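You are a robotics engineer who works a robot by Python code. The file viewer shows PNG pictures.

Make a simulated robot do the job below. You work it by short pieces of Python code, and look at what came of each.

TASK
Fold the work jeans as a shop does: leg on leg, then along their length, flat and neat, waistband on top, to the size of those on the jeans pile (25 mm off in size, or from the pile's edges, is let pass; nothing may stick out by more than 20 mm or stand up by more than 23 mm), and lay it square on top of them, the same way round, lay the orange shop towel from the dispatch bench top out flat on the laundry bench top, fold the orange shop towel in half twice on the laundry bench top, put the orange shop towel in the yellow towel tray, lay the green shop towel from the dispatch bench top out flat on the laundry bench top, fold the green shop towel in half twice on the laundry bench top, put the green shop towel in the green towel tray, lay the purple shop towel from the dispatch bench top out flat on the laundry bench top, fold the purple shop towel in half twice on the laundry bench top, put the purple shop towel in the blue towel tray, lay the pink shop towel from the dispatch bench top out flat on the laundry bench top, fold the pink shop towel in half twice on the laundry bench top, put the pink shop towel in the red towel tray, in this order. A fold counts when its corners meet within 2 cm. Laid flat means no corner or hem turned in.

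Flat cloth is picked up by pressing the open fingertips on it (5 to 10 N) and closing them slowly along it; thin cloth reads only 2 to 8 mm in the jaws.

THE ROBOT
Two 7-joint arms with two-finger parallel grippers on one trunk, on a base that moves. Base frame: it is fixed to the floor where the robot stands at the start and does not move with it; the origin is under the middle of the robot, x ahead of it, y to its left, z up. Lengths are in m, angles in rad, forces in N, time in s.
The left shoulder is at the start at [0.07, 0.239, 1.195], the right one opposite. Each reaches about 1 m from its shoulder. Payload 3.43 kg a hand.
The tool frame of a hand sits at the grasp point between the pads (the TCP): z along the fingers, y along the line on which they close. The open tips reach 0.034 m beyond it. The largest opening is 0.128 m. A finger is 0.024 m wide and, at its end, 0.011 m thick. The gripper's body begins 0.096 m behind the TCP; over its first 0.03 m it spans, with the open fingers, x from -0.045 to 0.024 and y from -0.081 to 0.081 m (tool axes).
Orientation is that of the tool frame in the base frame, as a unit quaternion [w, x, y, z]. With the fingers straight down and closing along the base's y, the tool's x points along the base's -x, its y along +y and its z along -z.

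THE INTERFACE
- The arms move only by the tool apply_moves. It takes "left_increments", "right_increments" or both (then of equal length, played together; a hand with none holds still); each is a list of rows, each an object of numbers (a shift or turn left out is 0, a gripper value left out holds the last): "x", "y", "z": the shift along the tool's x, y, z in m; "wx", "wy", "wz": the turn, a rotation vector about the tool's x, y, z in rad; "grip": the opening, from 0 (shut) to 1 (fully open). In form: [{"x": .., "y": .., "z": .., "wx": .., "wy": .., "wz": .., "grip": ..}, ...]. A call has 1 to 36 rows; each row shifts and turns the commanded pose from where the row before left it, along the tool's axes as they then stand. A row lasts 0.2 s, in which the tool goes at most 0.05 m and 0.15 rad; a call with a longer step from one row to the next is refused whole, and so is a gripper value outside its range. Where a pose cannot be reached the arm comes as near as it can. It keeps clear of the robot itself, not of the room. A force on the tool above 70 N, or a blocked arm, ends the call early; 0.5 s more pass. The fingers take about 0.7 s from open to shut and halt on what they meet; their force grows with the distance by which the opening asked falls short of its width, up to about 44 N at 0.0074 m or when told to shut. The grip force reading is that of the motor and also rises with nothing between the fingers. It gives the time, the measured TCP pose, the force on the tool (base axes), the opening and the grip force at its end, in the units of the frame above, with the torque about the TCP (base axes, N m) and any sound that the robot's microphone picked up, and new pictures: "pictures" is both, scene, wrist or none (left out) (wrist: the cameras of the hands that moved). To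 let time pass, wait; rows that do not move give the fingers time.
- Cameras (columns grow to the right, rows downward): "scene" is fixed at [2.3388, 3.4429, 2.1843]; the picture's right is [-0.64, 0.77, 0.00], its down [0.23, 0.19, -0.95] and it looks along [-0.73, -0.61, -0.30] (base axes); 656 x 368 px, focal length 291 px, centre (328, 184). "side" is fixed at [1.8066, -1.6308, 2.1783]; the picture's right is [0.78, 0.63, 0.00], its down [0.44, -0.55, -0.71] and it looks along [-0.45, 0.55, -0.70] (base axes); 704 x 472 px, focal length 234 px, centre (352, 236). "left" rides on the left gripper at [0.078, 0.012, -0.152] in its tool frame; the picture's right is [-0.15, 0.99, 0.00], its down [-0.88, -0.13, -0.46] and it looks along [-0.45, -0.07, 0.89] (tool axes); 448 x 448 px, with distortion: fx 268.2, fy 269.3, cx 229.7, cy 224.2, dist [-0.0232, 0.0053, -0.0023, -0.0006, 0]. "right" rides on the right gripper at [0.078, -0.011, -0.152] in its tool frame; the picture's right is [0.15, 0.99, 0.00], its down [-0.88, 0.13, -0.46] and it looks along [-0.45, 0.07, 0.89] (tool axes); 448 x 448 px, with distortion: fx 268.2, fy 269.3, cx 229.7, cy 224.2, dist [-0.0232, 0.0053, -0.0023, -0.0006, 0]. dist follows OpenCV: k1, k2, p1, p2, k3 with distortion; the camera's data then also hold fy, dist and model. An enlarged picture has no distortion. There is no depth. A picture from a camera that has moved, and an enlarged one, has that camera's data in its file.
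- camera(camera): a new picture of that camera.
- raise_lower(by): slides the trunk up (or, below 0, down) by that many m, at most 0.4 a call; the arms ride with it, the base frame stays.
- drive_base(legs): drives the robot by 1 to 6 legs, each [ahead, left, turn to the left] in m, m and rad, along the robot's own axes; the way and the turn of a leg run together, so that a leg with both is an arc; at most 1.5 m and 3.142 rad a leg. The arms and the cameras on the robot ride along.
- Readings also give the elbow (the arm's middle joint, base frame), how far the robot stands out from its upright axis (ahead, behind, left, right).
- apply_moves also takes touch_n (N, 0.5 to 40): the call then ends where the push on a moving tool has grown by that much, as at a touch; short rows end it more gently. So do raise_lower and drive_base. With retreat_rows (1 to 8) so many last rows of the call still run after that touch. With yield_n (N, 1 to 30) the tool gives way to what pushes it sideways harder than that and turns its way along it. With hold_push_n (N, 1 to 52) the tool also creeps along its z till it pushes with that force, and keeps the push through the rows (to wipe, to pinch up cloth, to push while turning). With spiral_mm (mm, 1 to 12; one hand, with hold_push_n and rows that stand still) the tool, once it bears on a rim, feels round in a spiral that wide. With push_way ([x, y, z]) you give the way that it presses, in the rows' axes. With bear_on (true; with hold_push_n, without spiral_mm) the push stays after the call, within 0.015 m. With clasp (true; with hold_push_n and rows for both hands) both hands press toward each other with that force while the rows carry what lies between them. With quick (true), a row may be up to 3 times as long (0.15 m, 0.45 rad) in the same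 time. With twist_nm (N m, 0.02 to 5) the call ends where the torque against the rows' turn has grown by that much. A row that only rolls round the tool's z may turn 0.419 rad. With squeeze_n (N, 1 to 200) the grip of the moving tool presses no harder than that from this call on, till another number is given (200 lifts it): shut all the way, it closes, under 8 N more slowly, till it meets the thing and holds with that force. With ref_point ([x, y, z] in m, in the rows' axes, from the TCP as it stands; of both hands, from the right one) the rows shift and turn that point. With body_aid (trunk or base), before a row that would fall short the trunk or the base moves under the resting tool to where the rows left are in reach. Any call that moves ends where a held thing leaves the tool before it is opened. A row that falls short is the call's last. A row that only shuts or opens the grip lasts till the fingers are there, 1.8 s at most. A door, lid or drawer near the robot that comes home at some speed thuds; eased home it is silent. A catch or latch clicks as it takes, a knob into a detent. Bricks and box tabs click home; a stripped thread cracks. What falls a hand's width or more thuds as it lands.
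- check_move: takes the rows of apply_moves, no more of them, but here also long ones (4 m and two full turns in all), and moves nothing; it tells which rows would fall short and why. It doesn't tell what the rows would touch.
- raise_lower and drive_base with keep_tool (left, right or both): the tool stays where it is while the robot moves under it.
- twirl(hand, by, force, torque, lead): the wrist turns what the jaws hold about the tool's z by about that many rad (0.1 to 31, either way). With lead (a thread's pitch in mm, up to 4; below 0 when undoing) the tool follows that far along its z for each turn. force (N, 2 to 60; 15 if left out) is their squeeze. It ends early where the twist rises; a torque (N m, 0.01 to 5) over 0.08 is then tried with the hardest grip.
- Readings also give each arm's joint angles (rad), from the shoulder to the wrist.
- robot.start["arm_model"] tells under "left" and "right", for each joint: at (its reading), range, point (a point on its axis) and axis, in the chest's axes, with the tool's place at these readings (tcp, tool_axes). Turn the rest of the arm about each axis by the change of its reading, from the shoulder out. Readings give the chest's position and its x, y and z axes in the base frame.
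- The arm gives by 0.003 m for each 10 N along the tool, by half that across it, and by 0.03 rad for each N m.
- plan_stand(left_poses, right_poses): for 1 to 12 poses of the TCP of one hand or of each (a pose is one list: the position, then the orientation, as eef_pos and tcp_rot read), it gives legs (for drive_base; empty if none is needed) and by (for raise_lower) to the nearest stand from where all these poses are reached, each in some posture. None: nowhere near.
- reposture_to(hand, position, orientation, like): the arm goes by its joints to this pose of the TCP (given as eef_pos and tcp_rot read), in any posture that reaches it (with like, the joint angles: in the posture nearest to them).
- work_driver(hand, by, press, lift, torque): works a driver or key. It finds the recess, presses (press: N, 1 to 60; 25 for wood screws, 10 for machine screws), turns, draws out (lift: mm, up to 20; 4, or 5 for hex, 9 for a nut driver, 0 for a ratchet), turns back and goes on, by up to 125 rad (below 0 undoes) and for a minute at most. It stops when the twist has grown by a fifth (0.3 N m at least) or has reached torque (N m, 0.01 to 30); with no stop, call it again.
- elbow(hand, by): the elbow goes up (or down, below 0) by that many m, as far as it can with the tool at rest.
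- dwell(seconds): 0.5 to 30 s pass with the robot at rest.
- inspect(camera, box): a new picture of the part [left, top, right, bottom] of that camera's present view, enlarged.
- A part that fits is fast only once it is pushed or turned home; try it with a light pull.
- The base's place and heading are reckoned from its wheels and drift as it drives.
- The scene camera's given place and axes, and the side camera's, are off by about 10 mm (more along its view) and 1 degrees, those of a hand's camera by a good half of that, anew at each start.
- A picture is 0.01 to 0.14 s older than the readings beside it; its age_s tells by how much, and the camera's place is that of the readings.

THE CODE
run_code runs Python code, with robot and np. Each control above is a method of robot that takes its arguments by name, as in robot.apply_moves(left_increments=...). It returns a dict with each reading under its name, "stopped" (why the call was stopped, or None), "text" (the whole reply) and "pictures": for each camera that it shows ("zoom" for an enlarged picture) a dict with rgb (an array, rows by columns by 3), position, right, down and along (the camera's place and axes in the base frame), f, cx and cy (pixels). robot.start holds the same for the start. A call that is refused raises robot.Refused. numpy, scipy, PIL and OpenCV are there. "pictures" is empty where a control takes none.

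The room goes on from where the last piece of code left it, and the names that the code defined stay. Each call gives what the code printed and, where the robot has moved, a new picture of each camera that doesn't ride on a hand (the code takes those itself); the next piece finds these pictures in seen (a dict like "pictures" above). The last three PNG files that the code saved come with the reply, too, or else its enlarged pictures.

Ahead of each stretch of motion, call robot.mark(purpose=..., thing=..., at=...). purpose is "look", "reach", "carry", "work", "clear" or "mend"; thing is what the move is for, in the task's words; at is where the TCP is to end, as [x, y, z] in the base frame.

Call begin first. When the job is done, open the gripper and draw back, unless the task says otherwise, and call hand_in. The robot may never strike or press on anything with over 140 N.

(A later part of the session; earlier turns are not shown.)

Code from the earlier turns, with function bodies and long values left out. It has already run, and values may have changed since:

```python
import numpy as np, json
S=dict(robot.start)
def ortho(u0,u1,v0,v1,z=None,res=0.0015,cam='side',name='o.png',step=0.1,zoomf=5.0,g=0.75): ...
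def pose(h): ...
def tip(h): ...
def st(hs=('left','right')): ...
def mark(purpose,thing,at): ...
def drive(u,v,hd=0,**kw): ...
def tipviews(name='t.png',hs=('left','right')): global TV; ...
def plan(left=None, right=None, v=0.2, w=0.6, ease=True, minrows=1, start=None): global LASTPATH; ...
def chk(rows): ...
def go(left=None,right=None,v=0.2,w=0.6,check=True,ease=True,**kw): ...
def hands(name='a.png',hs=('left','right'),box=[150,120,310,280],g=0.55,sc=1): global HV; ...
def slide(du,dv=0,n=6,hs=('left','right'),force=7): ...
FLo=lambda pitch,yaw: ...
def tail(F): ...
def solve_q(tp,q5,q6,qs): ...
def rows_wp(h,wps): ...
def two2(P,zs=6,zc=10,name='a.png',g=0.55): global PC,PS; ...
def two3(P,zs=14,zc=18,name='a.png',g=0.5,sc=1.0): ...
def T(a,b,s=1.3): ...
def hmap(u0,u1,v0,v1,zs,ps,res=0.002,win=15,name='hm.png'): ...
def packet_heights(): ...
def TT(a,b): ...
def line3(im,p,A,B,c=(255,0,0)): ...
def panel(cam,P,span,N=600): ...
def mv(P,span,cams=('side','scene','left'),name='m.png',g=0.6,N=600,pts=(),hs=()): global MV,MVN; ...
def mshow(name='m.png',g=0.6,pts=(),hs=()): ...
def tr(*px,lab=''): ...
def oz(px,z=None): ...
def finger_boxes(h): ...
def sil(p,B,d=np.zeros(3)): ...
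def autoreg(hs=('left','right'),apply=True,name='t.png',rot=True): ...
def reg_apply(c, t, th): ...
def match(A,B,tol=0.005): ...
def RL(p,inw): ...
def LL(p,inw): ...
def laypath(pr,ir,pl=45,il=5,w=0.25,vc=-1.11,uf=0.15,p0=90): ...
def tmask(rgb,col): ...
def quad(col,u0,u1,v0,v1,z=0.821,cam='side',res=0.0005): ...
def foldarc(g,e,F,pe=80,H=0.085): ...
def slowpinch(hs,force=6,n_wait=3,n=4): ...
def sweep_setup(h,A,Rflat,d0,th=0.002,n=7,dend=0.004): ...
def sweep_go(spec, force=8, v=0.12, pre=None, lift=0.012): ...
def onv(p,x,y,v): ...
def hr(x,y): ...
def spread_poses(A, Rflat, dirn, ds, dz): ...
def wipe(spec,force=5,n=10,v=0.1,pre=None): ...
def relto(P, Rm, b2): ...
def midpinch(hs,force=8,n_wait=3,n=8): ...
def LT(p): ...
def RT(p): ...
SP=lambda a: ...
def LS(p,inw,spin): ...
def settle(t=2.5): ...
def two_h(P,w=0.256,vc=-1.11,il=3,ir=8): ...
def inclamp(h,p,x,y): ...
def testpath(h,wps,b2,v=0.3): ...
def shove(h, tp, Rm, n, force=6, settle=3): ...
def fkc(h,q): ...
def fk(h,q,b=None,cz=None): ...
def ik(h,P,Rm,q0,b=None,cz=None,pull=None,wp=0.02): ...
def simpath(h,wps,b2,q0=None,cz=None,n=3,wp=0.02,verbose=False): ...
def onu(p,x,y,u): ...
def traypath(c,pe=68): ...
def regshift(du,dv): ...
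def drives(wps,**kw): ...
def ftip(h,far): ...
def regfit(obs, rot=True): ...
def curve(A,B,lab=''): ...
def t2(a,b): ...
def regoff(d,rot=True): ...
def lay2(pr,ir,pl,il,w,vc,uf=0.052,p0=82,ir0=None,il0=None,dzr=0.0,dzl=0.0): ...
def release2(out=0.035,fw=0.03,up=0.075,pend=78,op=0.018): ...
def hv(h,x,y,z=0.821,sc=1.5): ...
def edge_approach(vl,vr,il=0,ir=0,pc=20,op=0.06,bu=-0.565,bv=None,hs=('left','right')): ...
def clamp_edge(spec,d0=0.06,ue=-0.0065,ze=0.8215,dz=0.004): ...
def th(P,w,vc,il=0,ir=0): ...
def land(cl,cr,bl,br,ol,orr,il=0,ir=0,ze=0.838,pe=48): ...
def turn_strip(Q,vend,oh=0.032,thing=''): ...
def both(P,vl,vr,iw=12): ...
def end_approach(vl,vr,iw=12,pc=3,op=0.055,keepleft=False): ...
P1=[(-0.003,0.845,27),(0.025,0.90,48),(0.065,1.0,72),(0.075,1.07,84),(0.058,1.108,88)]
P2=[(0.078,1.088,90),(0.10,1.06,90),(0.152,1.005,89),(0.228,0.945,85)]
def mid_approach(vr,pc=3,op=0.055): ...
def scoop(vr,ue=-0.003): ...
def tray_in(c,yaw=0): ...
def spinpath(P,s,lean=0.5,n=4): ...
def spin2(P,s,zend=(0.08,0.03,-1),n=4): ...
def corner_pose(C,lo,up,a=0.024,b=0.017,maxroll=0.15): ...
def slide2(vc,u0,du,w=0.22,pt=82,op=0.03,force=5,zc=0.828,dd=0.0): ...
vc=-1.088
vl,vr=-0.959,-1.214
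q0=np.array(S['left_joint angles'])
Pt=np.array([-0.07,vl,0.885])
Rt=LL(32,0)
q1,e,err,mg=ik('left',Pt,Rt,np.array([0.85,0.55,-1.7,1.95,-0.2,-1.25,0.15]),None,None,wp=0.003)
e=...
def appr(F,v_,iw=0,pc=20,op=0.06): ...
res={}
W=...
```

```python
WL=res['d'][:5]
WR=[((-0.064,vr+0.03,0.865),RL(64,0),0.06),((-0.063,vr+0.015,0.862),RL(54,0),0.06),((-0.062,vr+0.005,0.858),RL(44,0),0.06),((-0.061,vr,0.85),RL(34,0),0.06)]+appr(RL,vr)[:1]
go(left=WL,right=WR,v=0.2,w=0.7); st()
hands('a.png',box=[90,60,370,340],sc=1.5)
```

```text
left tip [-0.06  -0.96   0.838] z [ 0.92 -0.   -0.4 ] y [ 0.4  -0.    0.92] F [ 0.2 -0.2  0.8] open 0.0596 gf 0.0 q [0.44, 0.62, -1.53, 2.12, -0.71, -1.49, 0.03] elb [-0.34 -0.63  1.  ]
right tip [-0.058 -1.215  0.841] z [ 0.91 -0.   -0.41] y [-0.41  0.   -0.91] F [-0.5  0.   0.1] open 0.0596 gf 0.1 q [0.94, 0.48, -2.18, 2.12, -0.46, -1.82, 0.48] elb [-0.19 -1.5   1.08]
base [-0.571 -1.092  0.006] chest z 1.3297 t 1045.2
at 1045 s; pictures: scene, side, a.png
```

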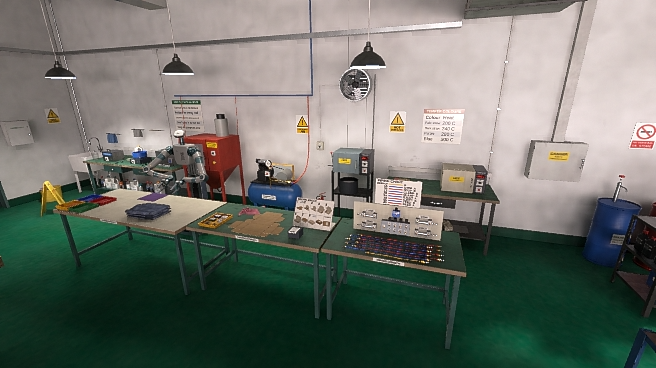

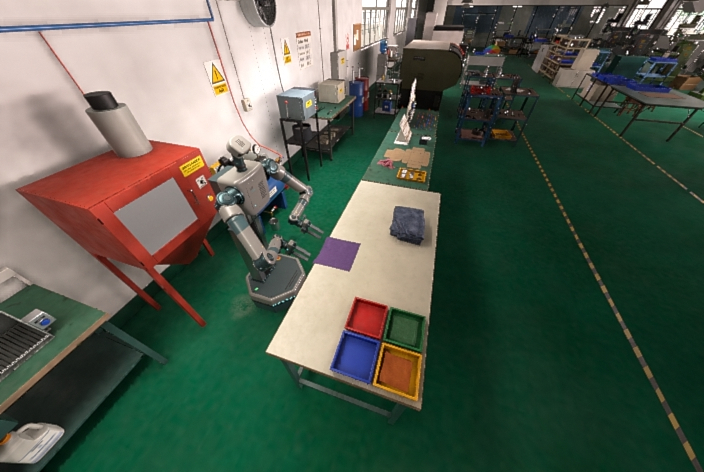

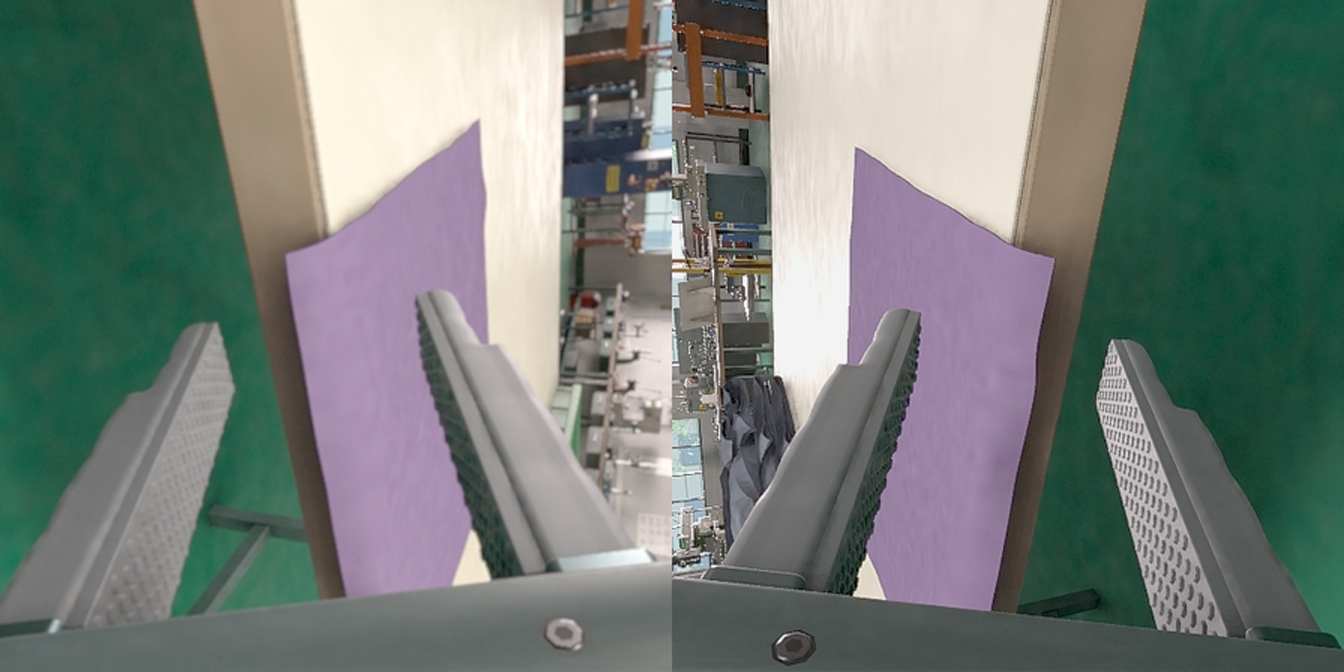

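```python
for h,pts in (('left',[(298,20),(328,225)]),('right',[(1048,20),(1017,232)])): print(h,'edge',[np.round(hv(h,x,y,0.819),3) for x,y in pts])
print('hem at edge',np.round(hv('left',329,238,0.821),3),np.round(hv('right',1013,246,0.821),3))
print('corner',np.round(hv('left',286,254,0.817),3),np.round(hv('right',1054,259,0.817),3))
```

```text
left edge [array([ 0.006, -0.871,  0.819]), array([ 0.005, -0.94 ,  0.819])]
right edge [array([-0.007, -1.312,  0.819]), array([-0.009, -1.242,  0.819])]
hem at edge [ 0.    -0.943  0.821] [-0.012 -1.237  0.821]
corner [-0.027 -0.941  0.817] [-0.037 -1.24   0.817]
at 1045 s; pictures: none, as the robot has not moved
```

```python
vl,vr=-0.958,-1.218
go(left=appr(LL,vl)[1:],right=appr(RL,vr)[1:],v=0.1,w=0.5); st()
hands('a.png',sc=1.5)
tipviews('t.png')
```

```text
left tip [-0.011 -0.958  0.826] z [ 0.94  0.   -0.34] y [ 0.34 -0.    0.94] F [-0.1  0.4  0.2] open 0.0596 gf 0.1 q [0.48, 0.6, -1.52, 1.97, -0.73, -1.39, 0.1] elb [-0.33 -0.63  1.  ]
right tip [-0.013 -1.219  0.821] z [ 0.94 -0.   -0.34] y [-0.34 -0.01 -0.94] F [ 0.4 -0.4  0.1] open 0.0596 gf 0.1 q [0.87, 0.52, -2.06, 1.96, -0.55, -1.66, 0.45] elb [-0.21 -1.52  1.07]
base [-0.571 -1.092  0.006] chest z 1.3271 t 1046.8
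at 1047 s; pictures: scene, side, a.png, t.png
```

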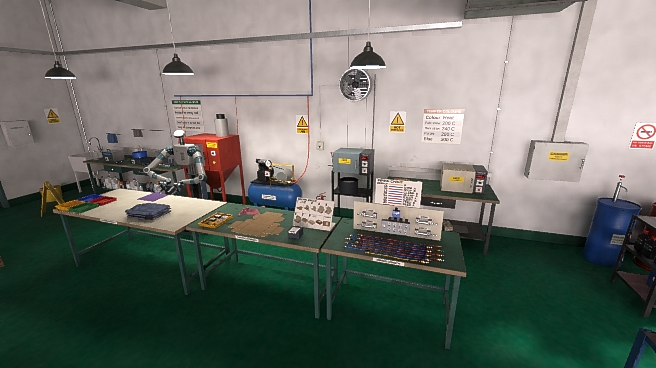

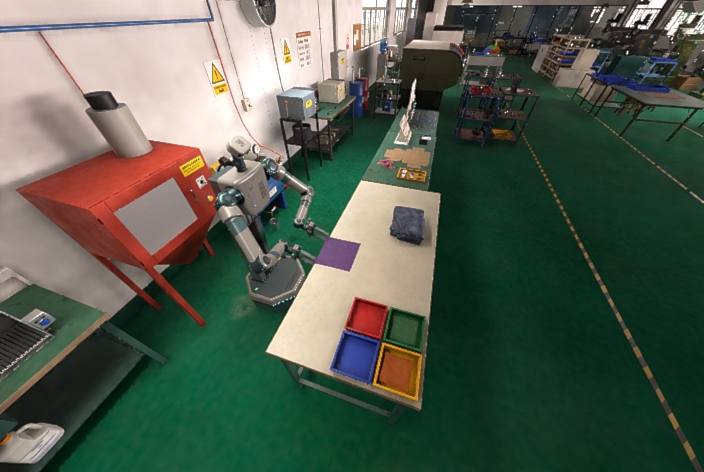

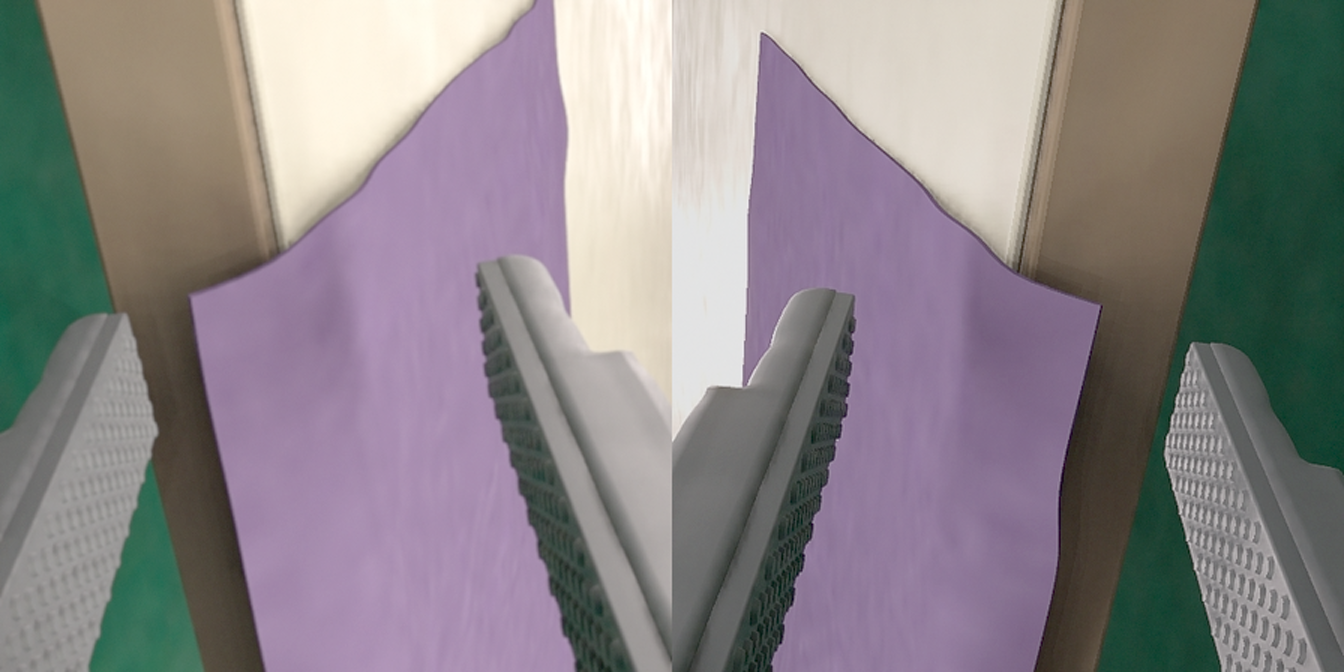

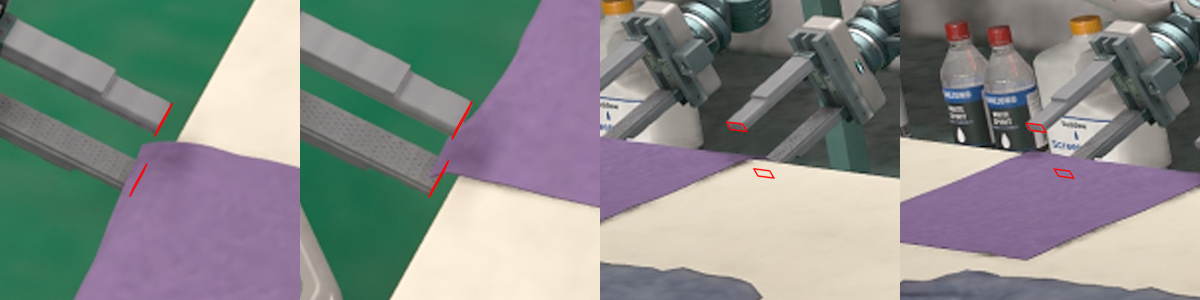

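```python
mark('work','purple shop towel',(-0.038,vr,0.836))
clamp_edge({'left':(vl,LL(20,0)),'right':(vr,RL(20,0))},ue=-0.0055,ze=0.824); st()
hands('a.png',sc=1.5)
ortho(-0.06,0.32,-1.28,-0.90,z=0.822,res=0.0006,step=0.05)
```

```text
left tip [-0.006 -0.958  0.823] z [ 0.94  0.   -0.34] y [0.34 0.   0.94] F [ 0.7 -0.1  3.8] open 0.0019 gf 44.1 q [0.47, 0.6, -1.5, 1.95, -0.74, -1.37, 0.1] elb [-0.33 -0.64  1.  ]
right tip [-0.006 -1.216  0.823] z [ 0.94  0.   -0.34] y [-0.34  0.01 -0.94] F [-0.2  0.4  0.5] open 0.0022 gf 43.8 q [0.87, 0.52, -2.04, 1.96, -0.55, -1.64, 0.44] elb [-0.21 -1.52  1.07]
base [-0.571 -1.092  0.006] chest z 1.3271 t 1049.9
at 1050 s; pictures: scene, side, a.png, o.png
```

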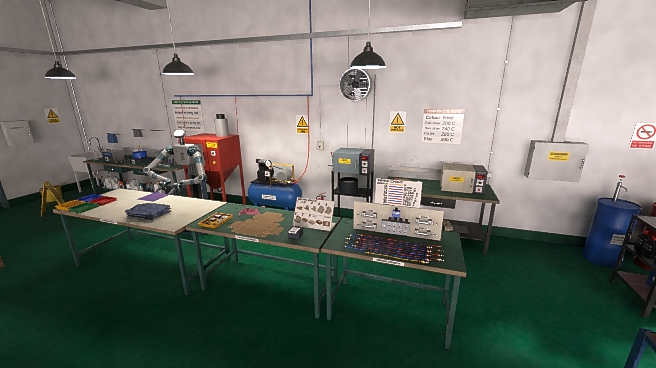

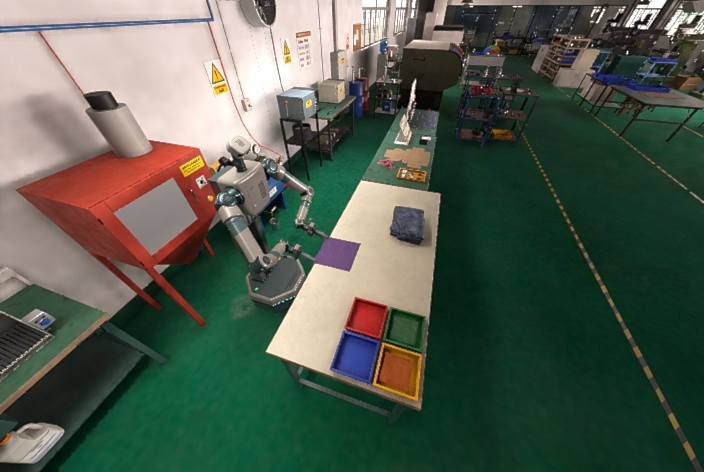

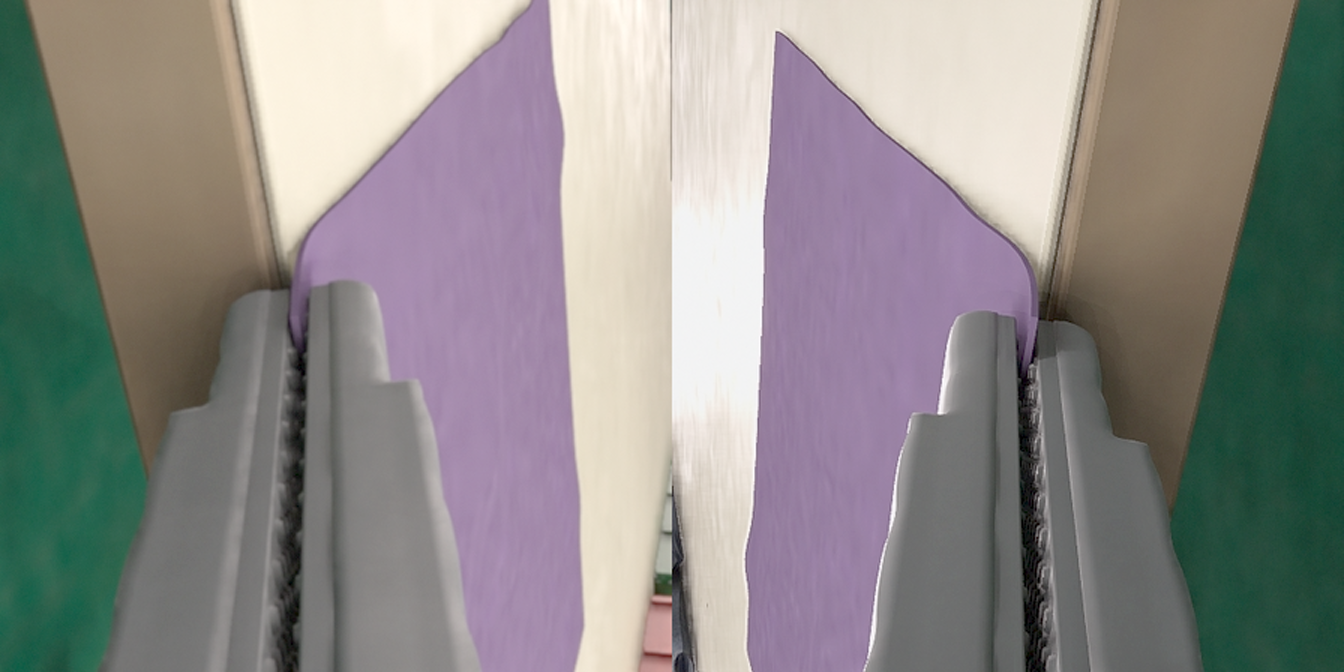

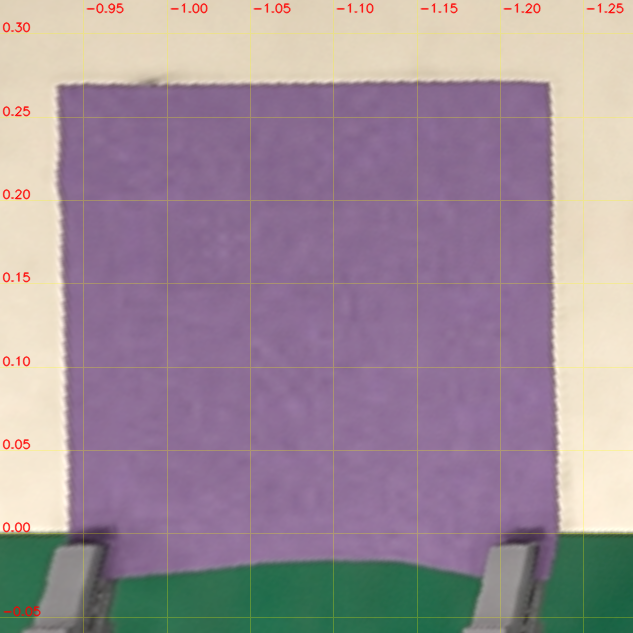

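```python
vc=-1.087; w=0.258
mark('work','purple shop towel',(0.225,vc-w/2,0.979))
go(**th(P1,w,vc,0,0),v=0.13,w=0.55); st()
mv((0.06,vc,0.96),0.46,cams=('side','scene'),name='m.png')
```

```text
left tip [ 0.06  -0.957  1.109] z [ 0.03  0.   -1.  ] y [ 1.   -0.    0.03] F [ 0.1 -0.2  0.1] open 0.0017 gf 44.3 q [1.52, 0.52, -1.35, 1.7, 1.52, -1.76, -0.41] elb [-0.11 -0.67  1.32]
right tip [ 0.059 -1.215  1.111] z [ 0.04 -0.   -1.  ] y [-1.   -0.   -0.04] F [-0.1  0.6  0.1] open 0.0022 gf 44.5 q [1.63, 0.52, -1.51, 1.71, 1.59, -1.64, -0.38] elb [-0.11 -1.51  1.35]
base [-0.571 -1.092  0.006] chest z 1.3301 t 1053.7
at 1054 s; pictures: scene, side, m.png
```

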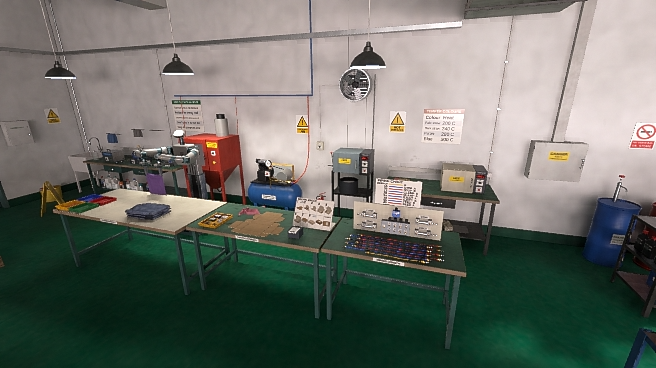

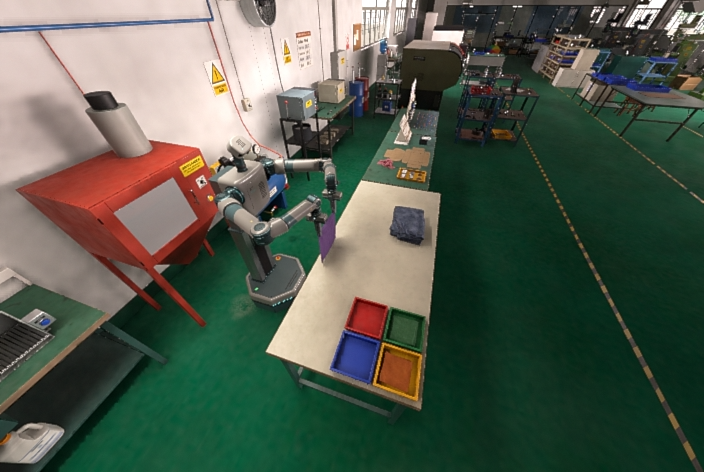

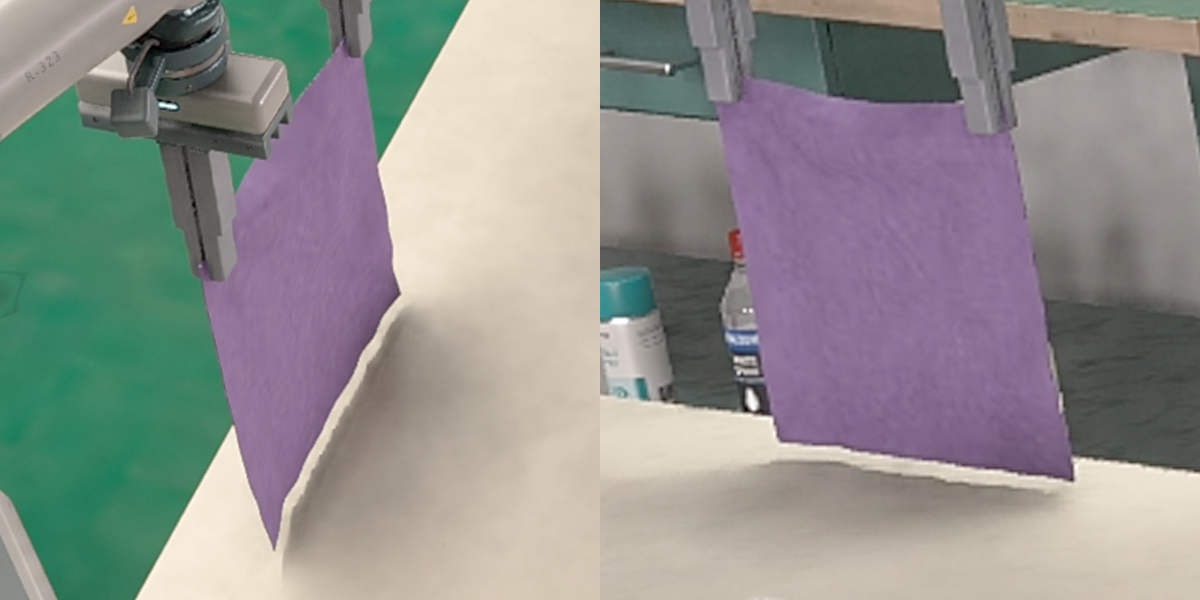

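```python
go(**th(P2,w,vc,0,0),v=0.11,w=0.55); st()
mv((0.15,vc,0.86),0.42,cams=('side','scene'),name='m.png')
hands('a.png',box=[20,40,428,448],sc=1.5)
```

```text
left tip [ 0.229 -0.957  0.942] z [ 0.09 -0.   -1.  ] y [ 1.   -0.    0.09] F [-0.2 -0.8  0.1] open 0.0017 gf 43.7 q [1.35, 0.24, -1.42, 0.91, 1.29, -1.44, -0.92] elb [-0.08 -0.78  1.24]
right tip [ 0.228 -1.216  0.942] z [ 0.08  0.   -1.  ] y [-1.    0.   -0.08] F [-0.3  0.4  0.3] open 0.0022 gf 43.8 q [1.41, 0.25, -1.57, 0.92, 1.42, -1.38, -0.88] elb [-0.08 -1.4   1.27]
base [-0.571 -1.092  0.006] chest z 1.3296 t 1058.7
at 1059 s; pictures: scene, side, m.png, a.png
```

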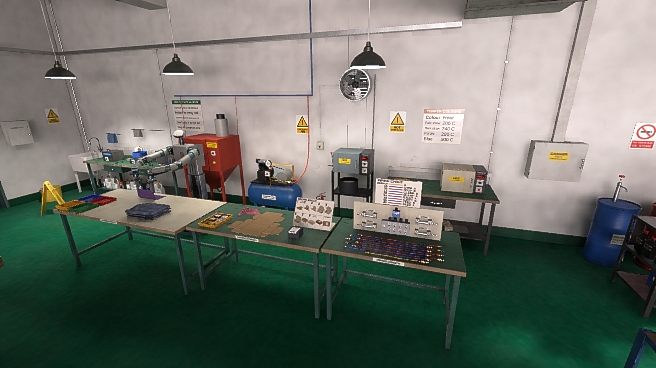

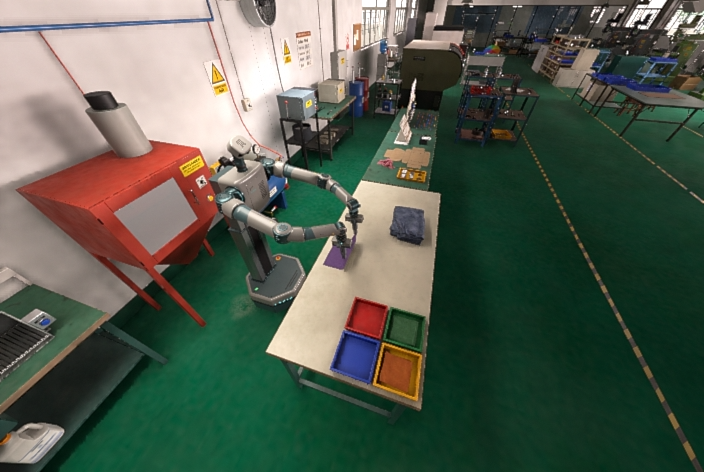

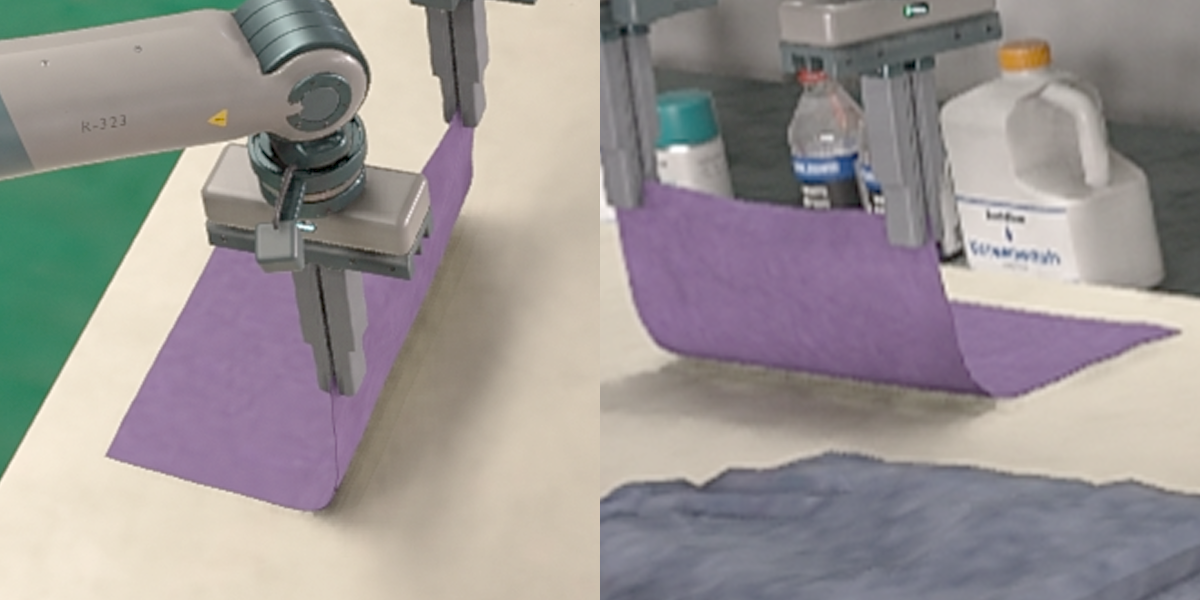

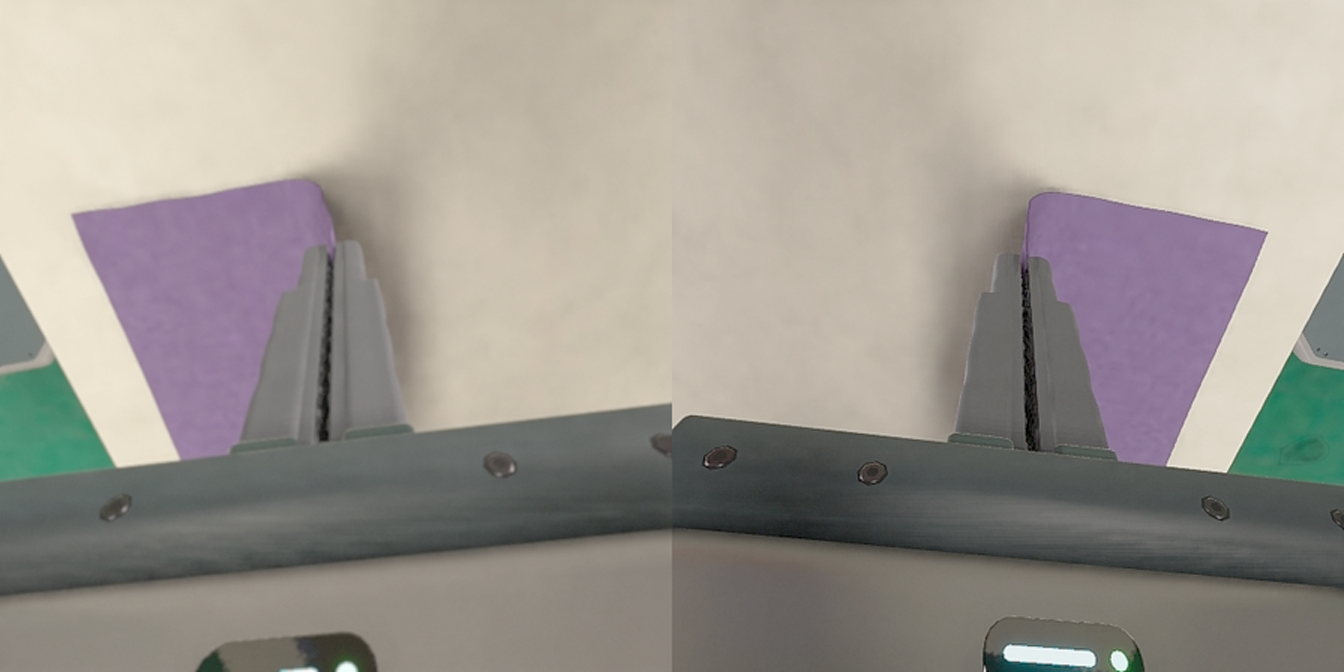

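```python
cl=hv('left',71,214); cr=hv('right',1268,233); print(np.round(cl,4),np.round(cr,4),'side R',np.round(oz((106,455),0.821),4))
assert 0.03<cl[0]<0.08 and 0.03<cr[0]<0.08 and abs(cl[1]+0.94)<0.015 and abs(cr[1]+1.235)<0.015
mark('work','purple shop towel',(cr[0],-1.216,0.863))
land(cl,cr,0.019,0.017,0.017,0.019,0,0)
mv((0.12,vc,0.83),0.40,cams=('side','scene'),name='m.png')
hands('a.png',box=[130,110,330,310],sc=1.5)
```

```text
[ 0.0618 -0.9345  0.821 ] [ 0.0583 -1.2302  0.821 ] side R [ 0.0592 -1.2282  0.821 ]
left tip [ 0.084 -0.951  0.838] z [ 0.67  0.   -0.74] y [0.74 0.   0.67] F [ 0.8  0.8 -0.3] open 0.0017 gf 44.3 q [1.01, 0.6, -1.65, 1.91, 0.23, -1.3, 0.01] elb [-0.19 -0.64  1.13]
right tip [ 0.078 -1.212  0.838] z [ 0.67 -0.   -0.74] y [-0.74  0.   -0.67] F [-0.6  0.2 -0.1] open 0.0022 gf 44.3 q [1.12, 0.55, -1.82, 1.92, 0.26, -1.31, 0.15] elb [-0.16 -1.52  1.15]
base [-0.571 -1.092  0.006] chest z 1.3272 t 1062.0
at 1062 s; pictures: scene, side, m.png, a.png
```

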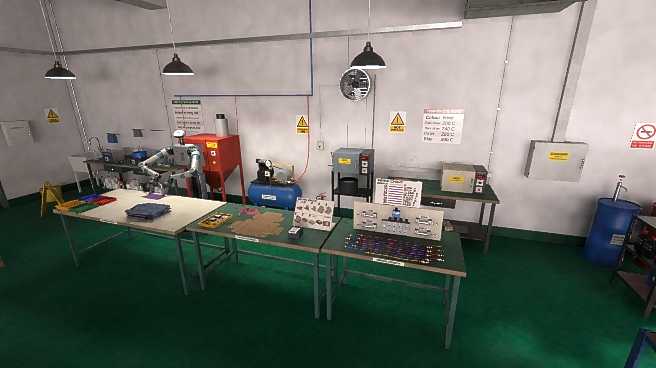

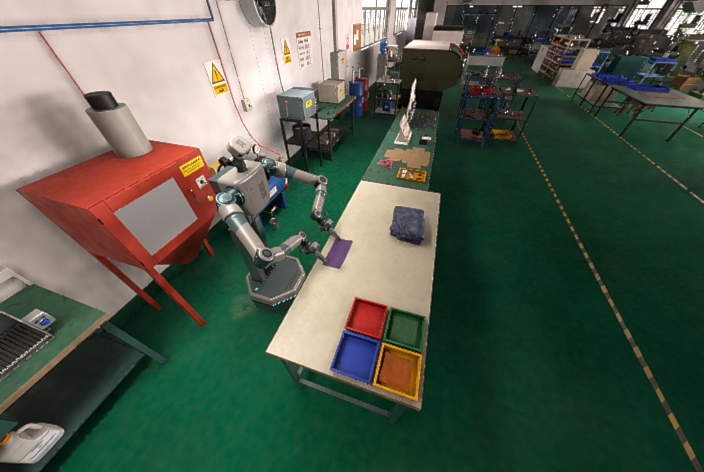

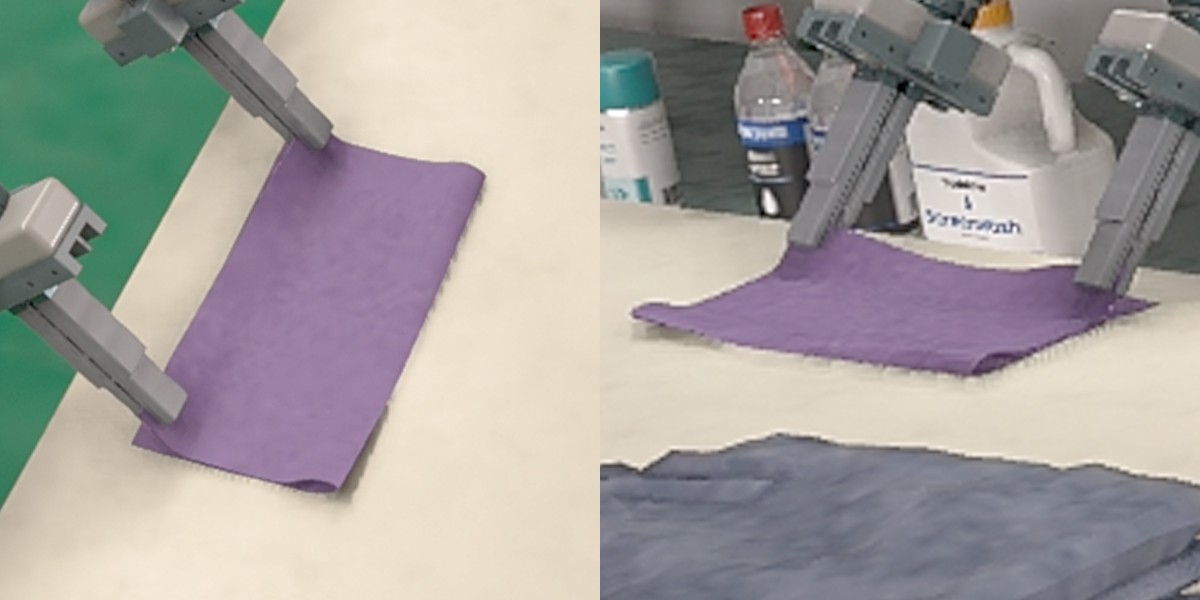

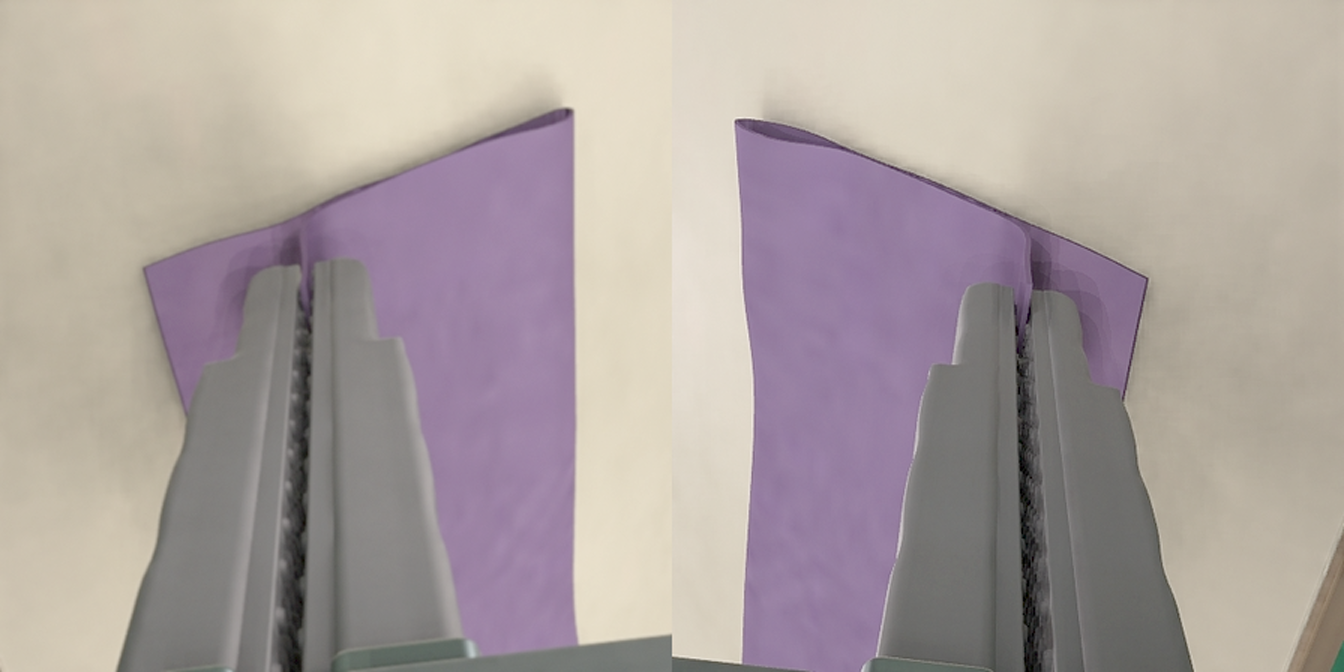

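```python
print(np.round(hv('left',143,268),4),np.round(hv('right',1148,278),4))
mark('clear','purple shop towel',(0.10,-1.23,0.945))
release2(); st()
hands('a.png',box=[90,60,370,340],sc=1.5)
ortho(-0.02,0.28,-1.28,-0.90,z=0.822,res=0.0005,step=0.05)
Q=quad('purple',0.003,0.30,-1.3,-0.88,z=0.823); print({k:np.round(v,3) for k,v in Q.items()})
```

```text
[ 0.0585 -0.935   0.821 ] [ 0.0555 -1.2284  0.821 ]
left tip [ 0.113 -0.935  0.914] z [ 0.21 -0.   -0.98] y [ 0.98 -0.    0.21] F [-0.3 -0.6  0.5] open 0.03 gf 0.1 q [1.3, 0.55, -1.55, 1.62, 1.14, -1.36, -0.46] elb [-0.13 -0.65  1.22]
right tip [ 0.106 -1.229  0.914] z [ 0.21  0.   -0.98] y [-0.98  0.   -0.21] F [ 0.  -0.2  0.5] open 0.0298 gf 0.0 q [1.4, 0.52, -1.71, 1.65, 1.19, -1.27, -0.36] elb [-0.12 -1.52  1.26]
base [-0.571 -1.092  0.006] chest z 1.3282 t 1064.8
{'FL': array([ 0.196, -0.931]), 'FR': array([ 0.195, -1.224]), 'NR': array([ 0.056, -1.227]), 'NL': array([ 0.058, -0.937])}
at 1065 s; pictures: scene, side, a.png, o.png
```

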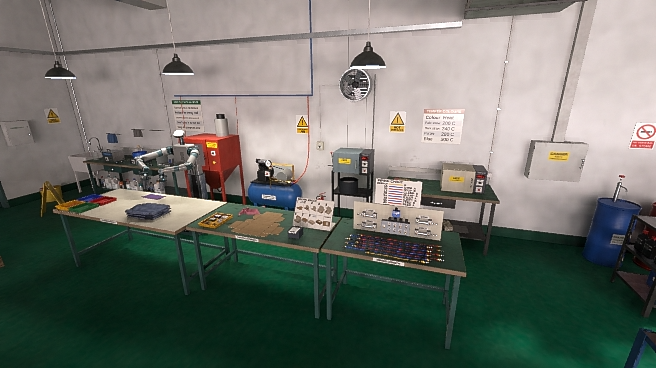

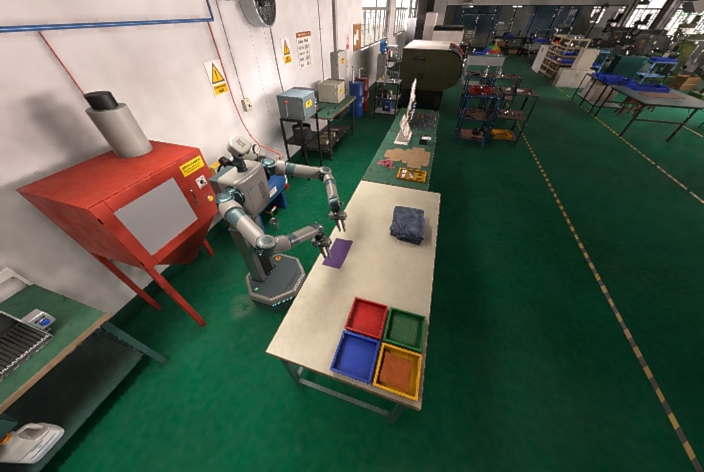

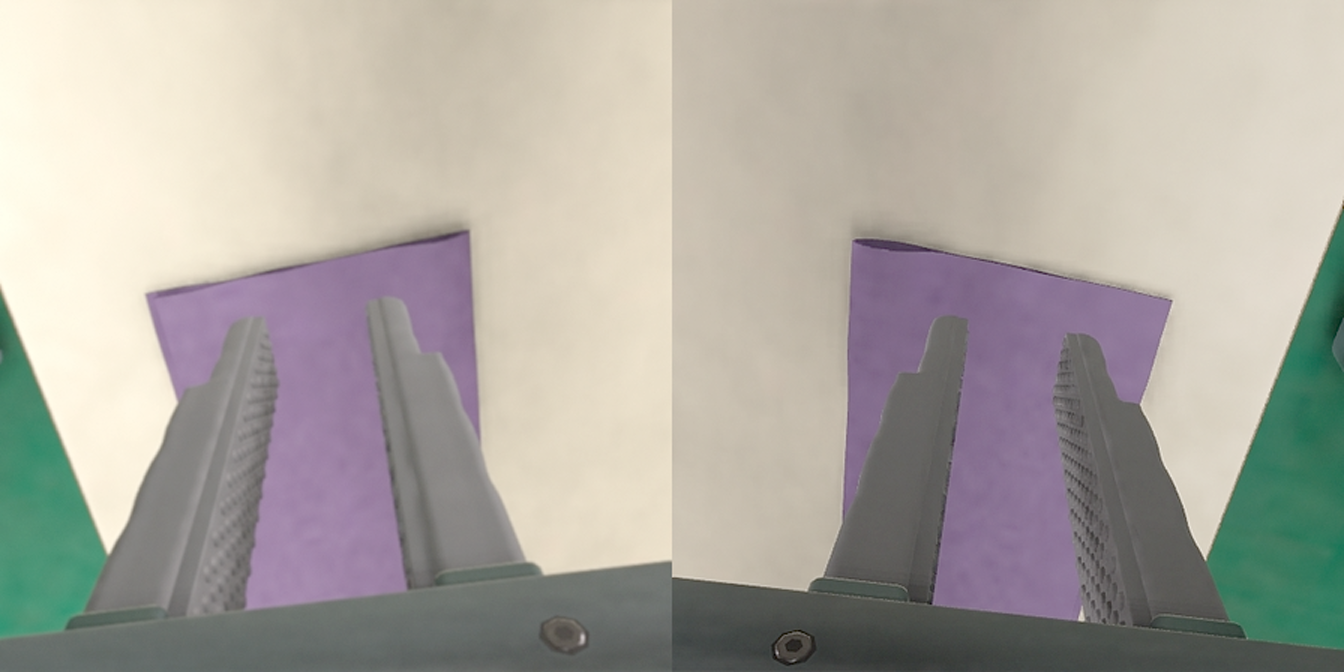

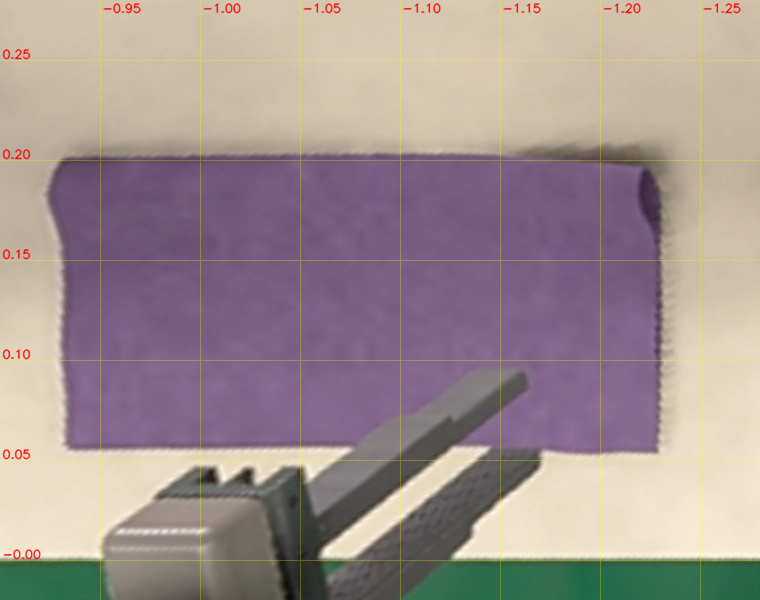

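```python
Q={'FL':np.array([0.199,-0.934]),'FR':np.array([0.198,-1.229]),'NR':np.array([0.055,-1.229]),'NL':np.array([0.057,-0.934])}
vc=-1.09
turn_strip(Q,vc,oh=0.024,thing='purple shop towel')
ortho(-0.08,0.36,-1.26,-0.92,z=0.822,res=0.0006,step=0.05)
mv((0.0,vc,0.82),0.22,cams=('side','scene','left'),name='m.png')
```

```text
centre [ 0.127 -1.082] yaw -0.3 len 0.295
right tip [ 0.124 -1.089  0.822] z [ 0. -0. -1.] y [-1. -0. -0.] F [ 0.1 -0.8  6.7] open 0.1096 gf 0.0 q [1.25, 0.09, -1.65, 1.0, 1.35, -1.31, -0.62] elb [-0.09 -1.34  1.19]
base [-0.571 -1.092  0.006] chest z 1.3289 t 1072.9
at 1073 s; pictures: scene, side, o.png, m.png
```

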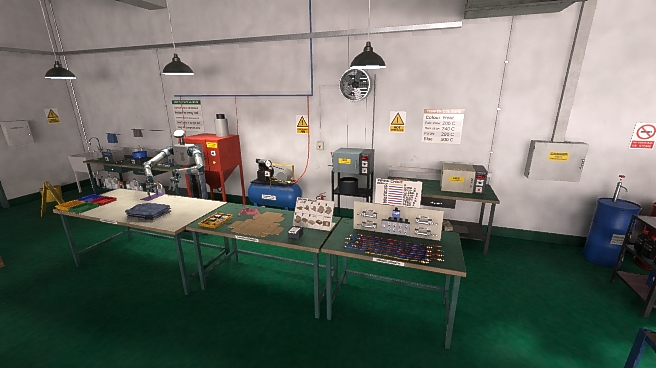

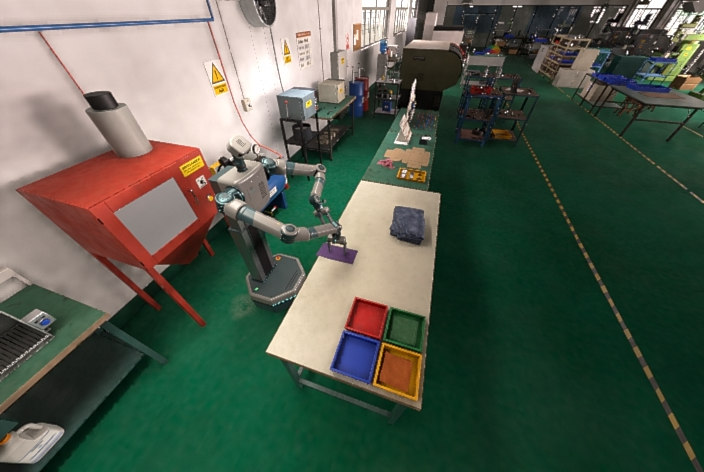

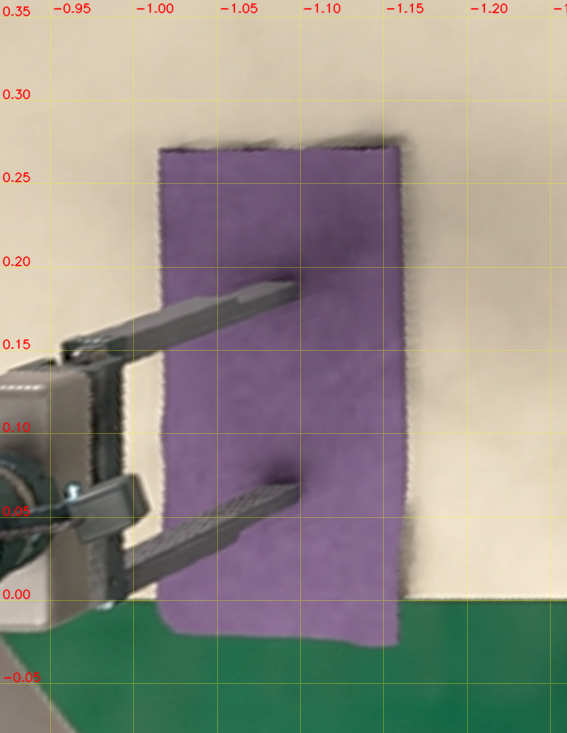

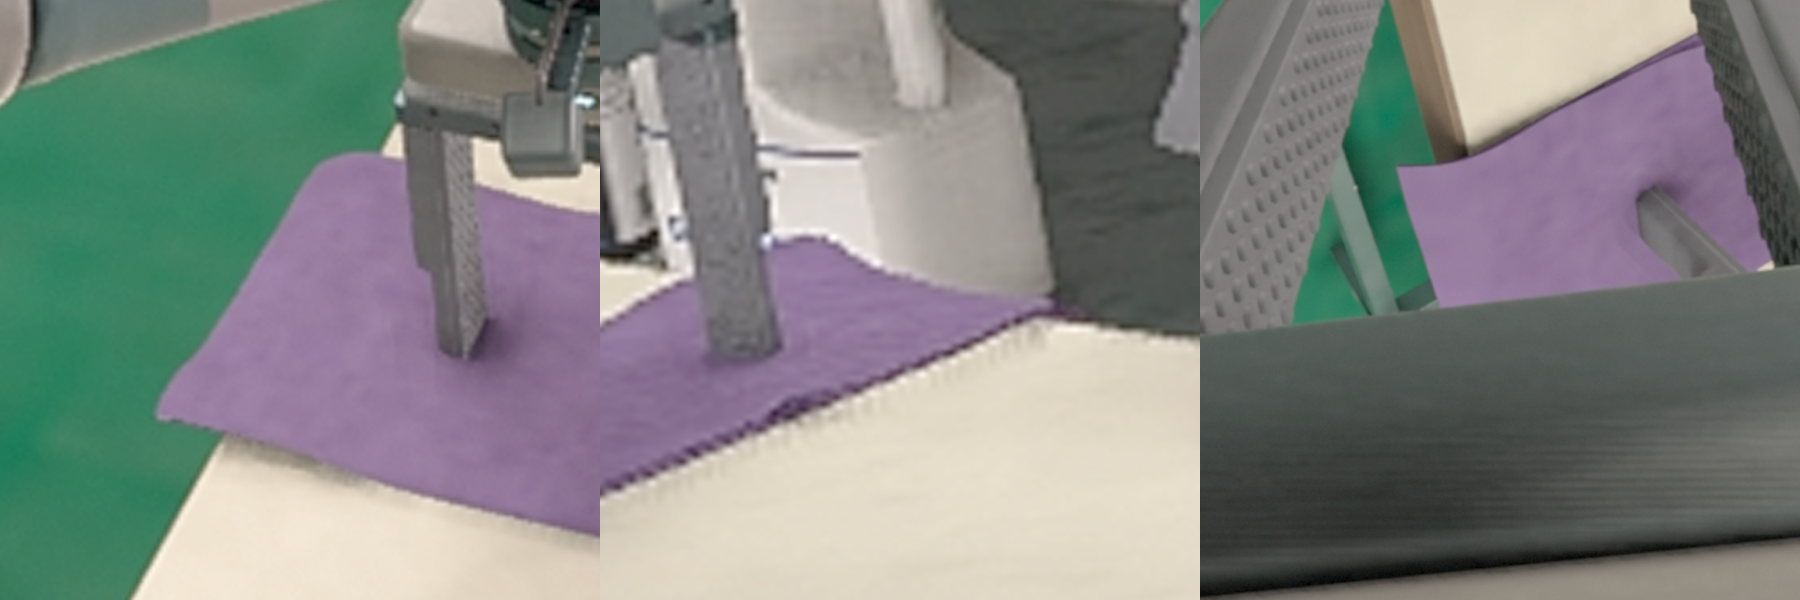

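```python
vl,vr=-1.034,-1.146
mark('reach','purple shop towel',(-0.045,vr-0.007,0.822))
end_approach(vl,vr)
hands('a.png',sc=1.5)
mv((0.0,vc,0.82),0.22,cams=('side','scene'),name='m.png')
```

```text
left tip [-0.012 -1.034  0.821] z [ 0.98 -0.2  -0.05] y [0.05 0.   1.  ] F [-0.3 -0.4  0.1] open 0.0552 gf 0.1 q [0.63, 0.47, -1.87, 1.71, -1.06, -1.42, 0.44] elb [-0.27 -0.68  1.  ]
right tip [-0.012 -1.147  0.818] z [ 0.98  0.2  -0.05] y [-0.05  0.   -1.  ] F [-0.1  1.   0.5] open 0.0545 gf 0.0 q [0.76, 0.42, -2.08, 1.7, -0.96, -1.57, 0.53] elb [-0.23 -1.48  1.03]
base [-0.571 -1.092  0.006] chest z 1.3289 t 1077.1
at 1077 s; pictures: scene, side, a.png, m.png
```

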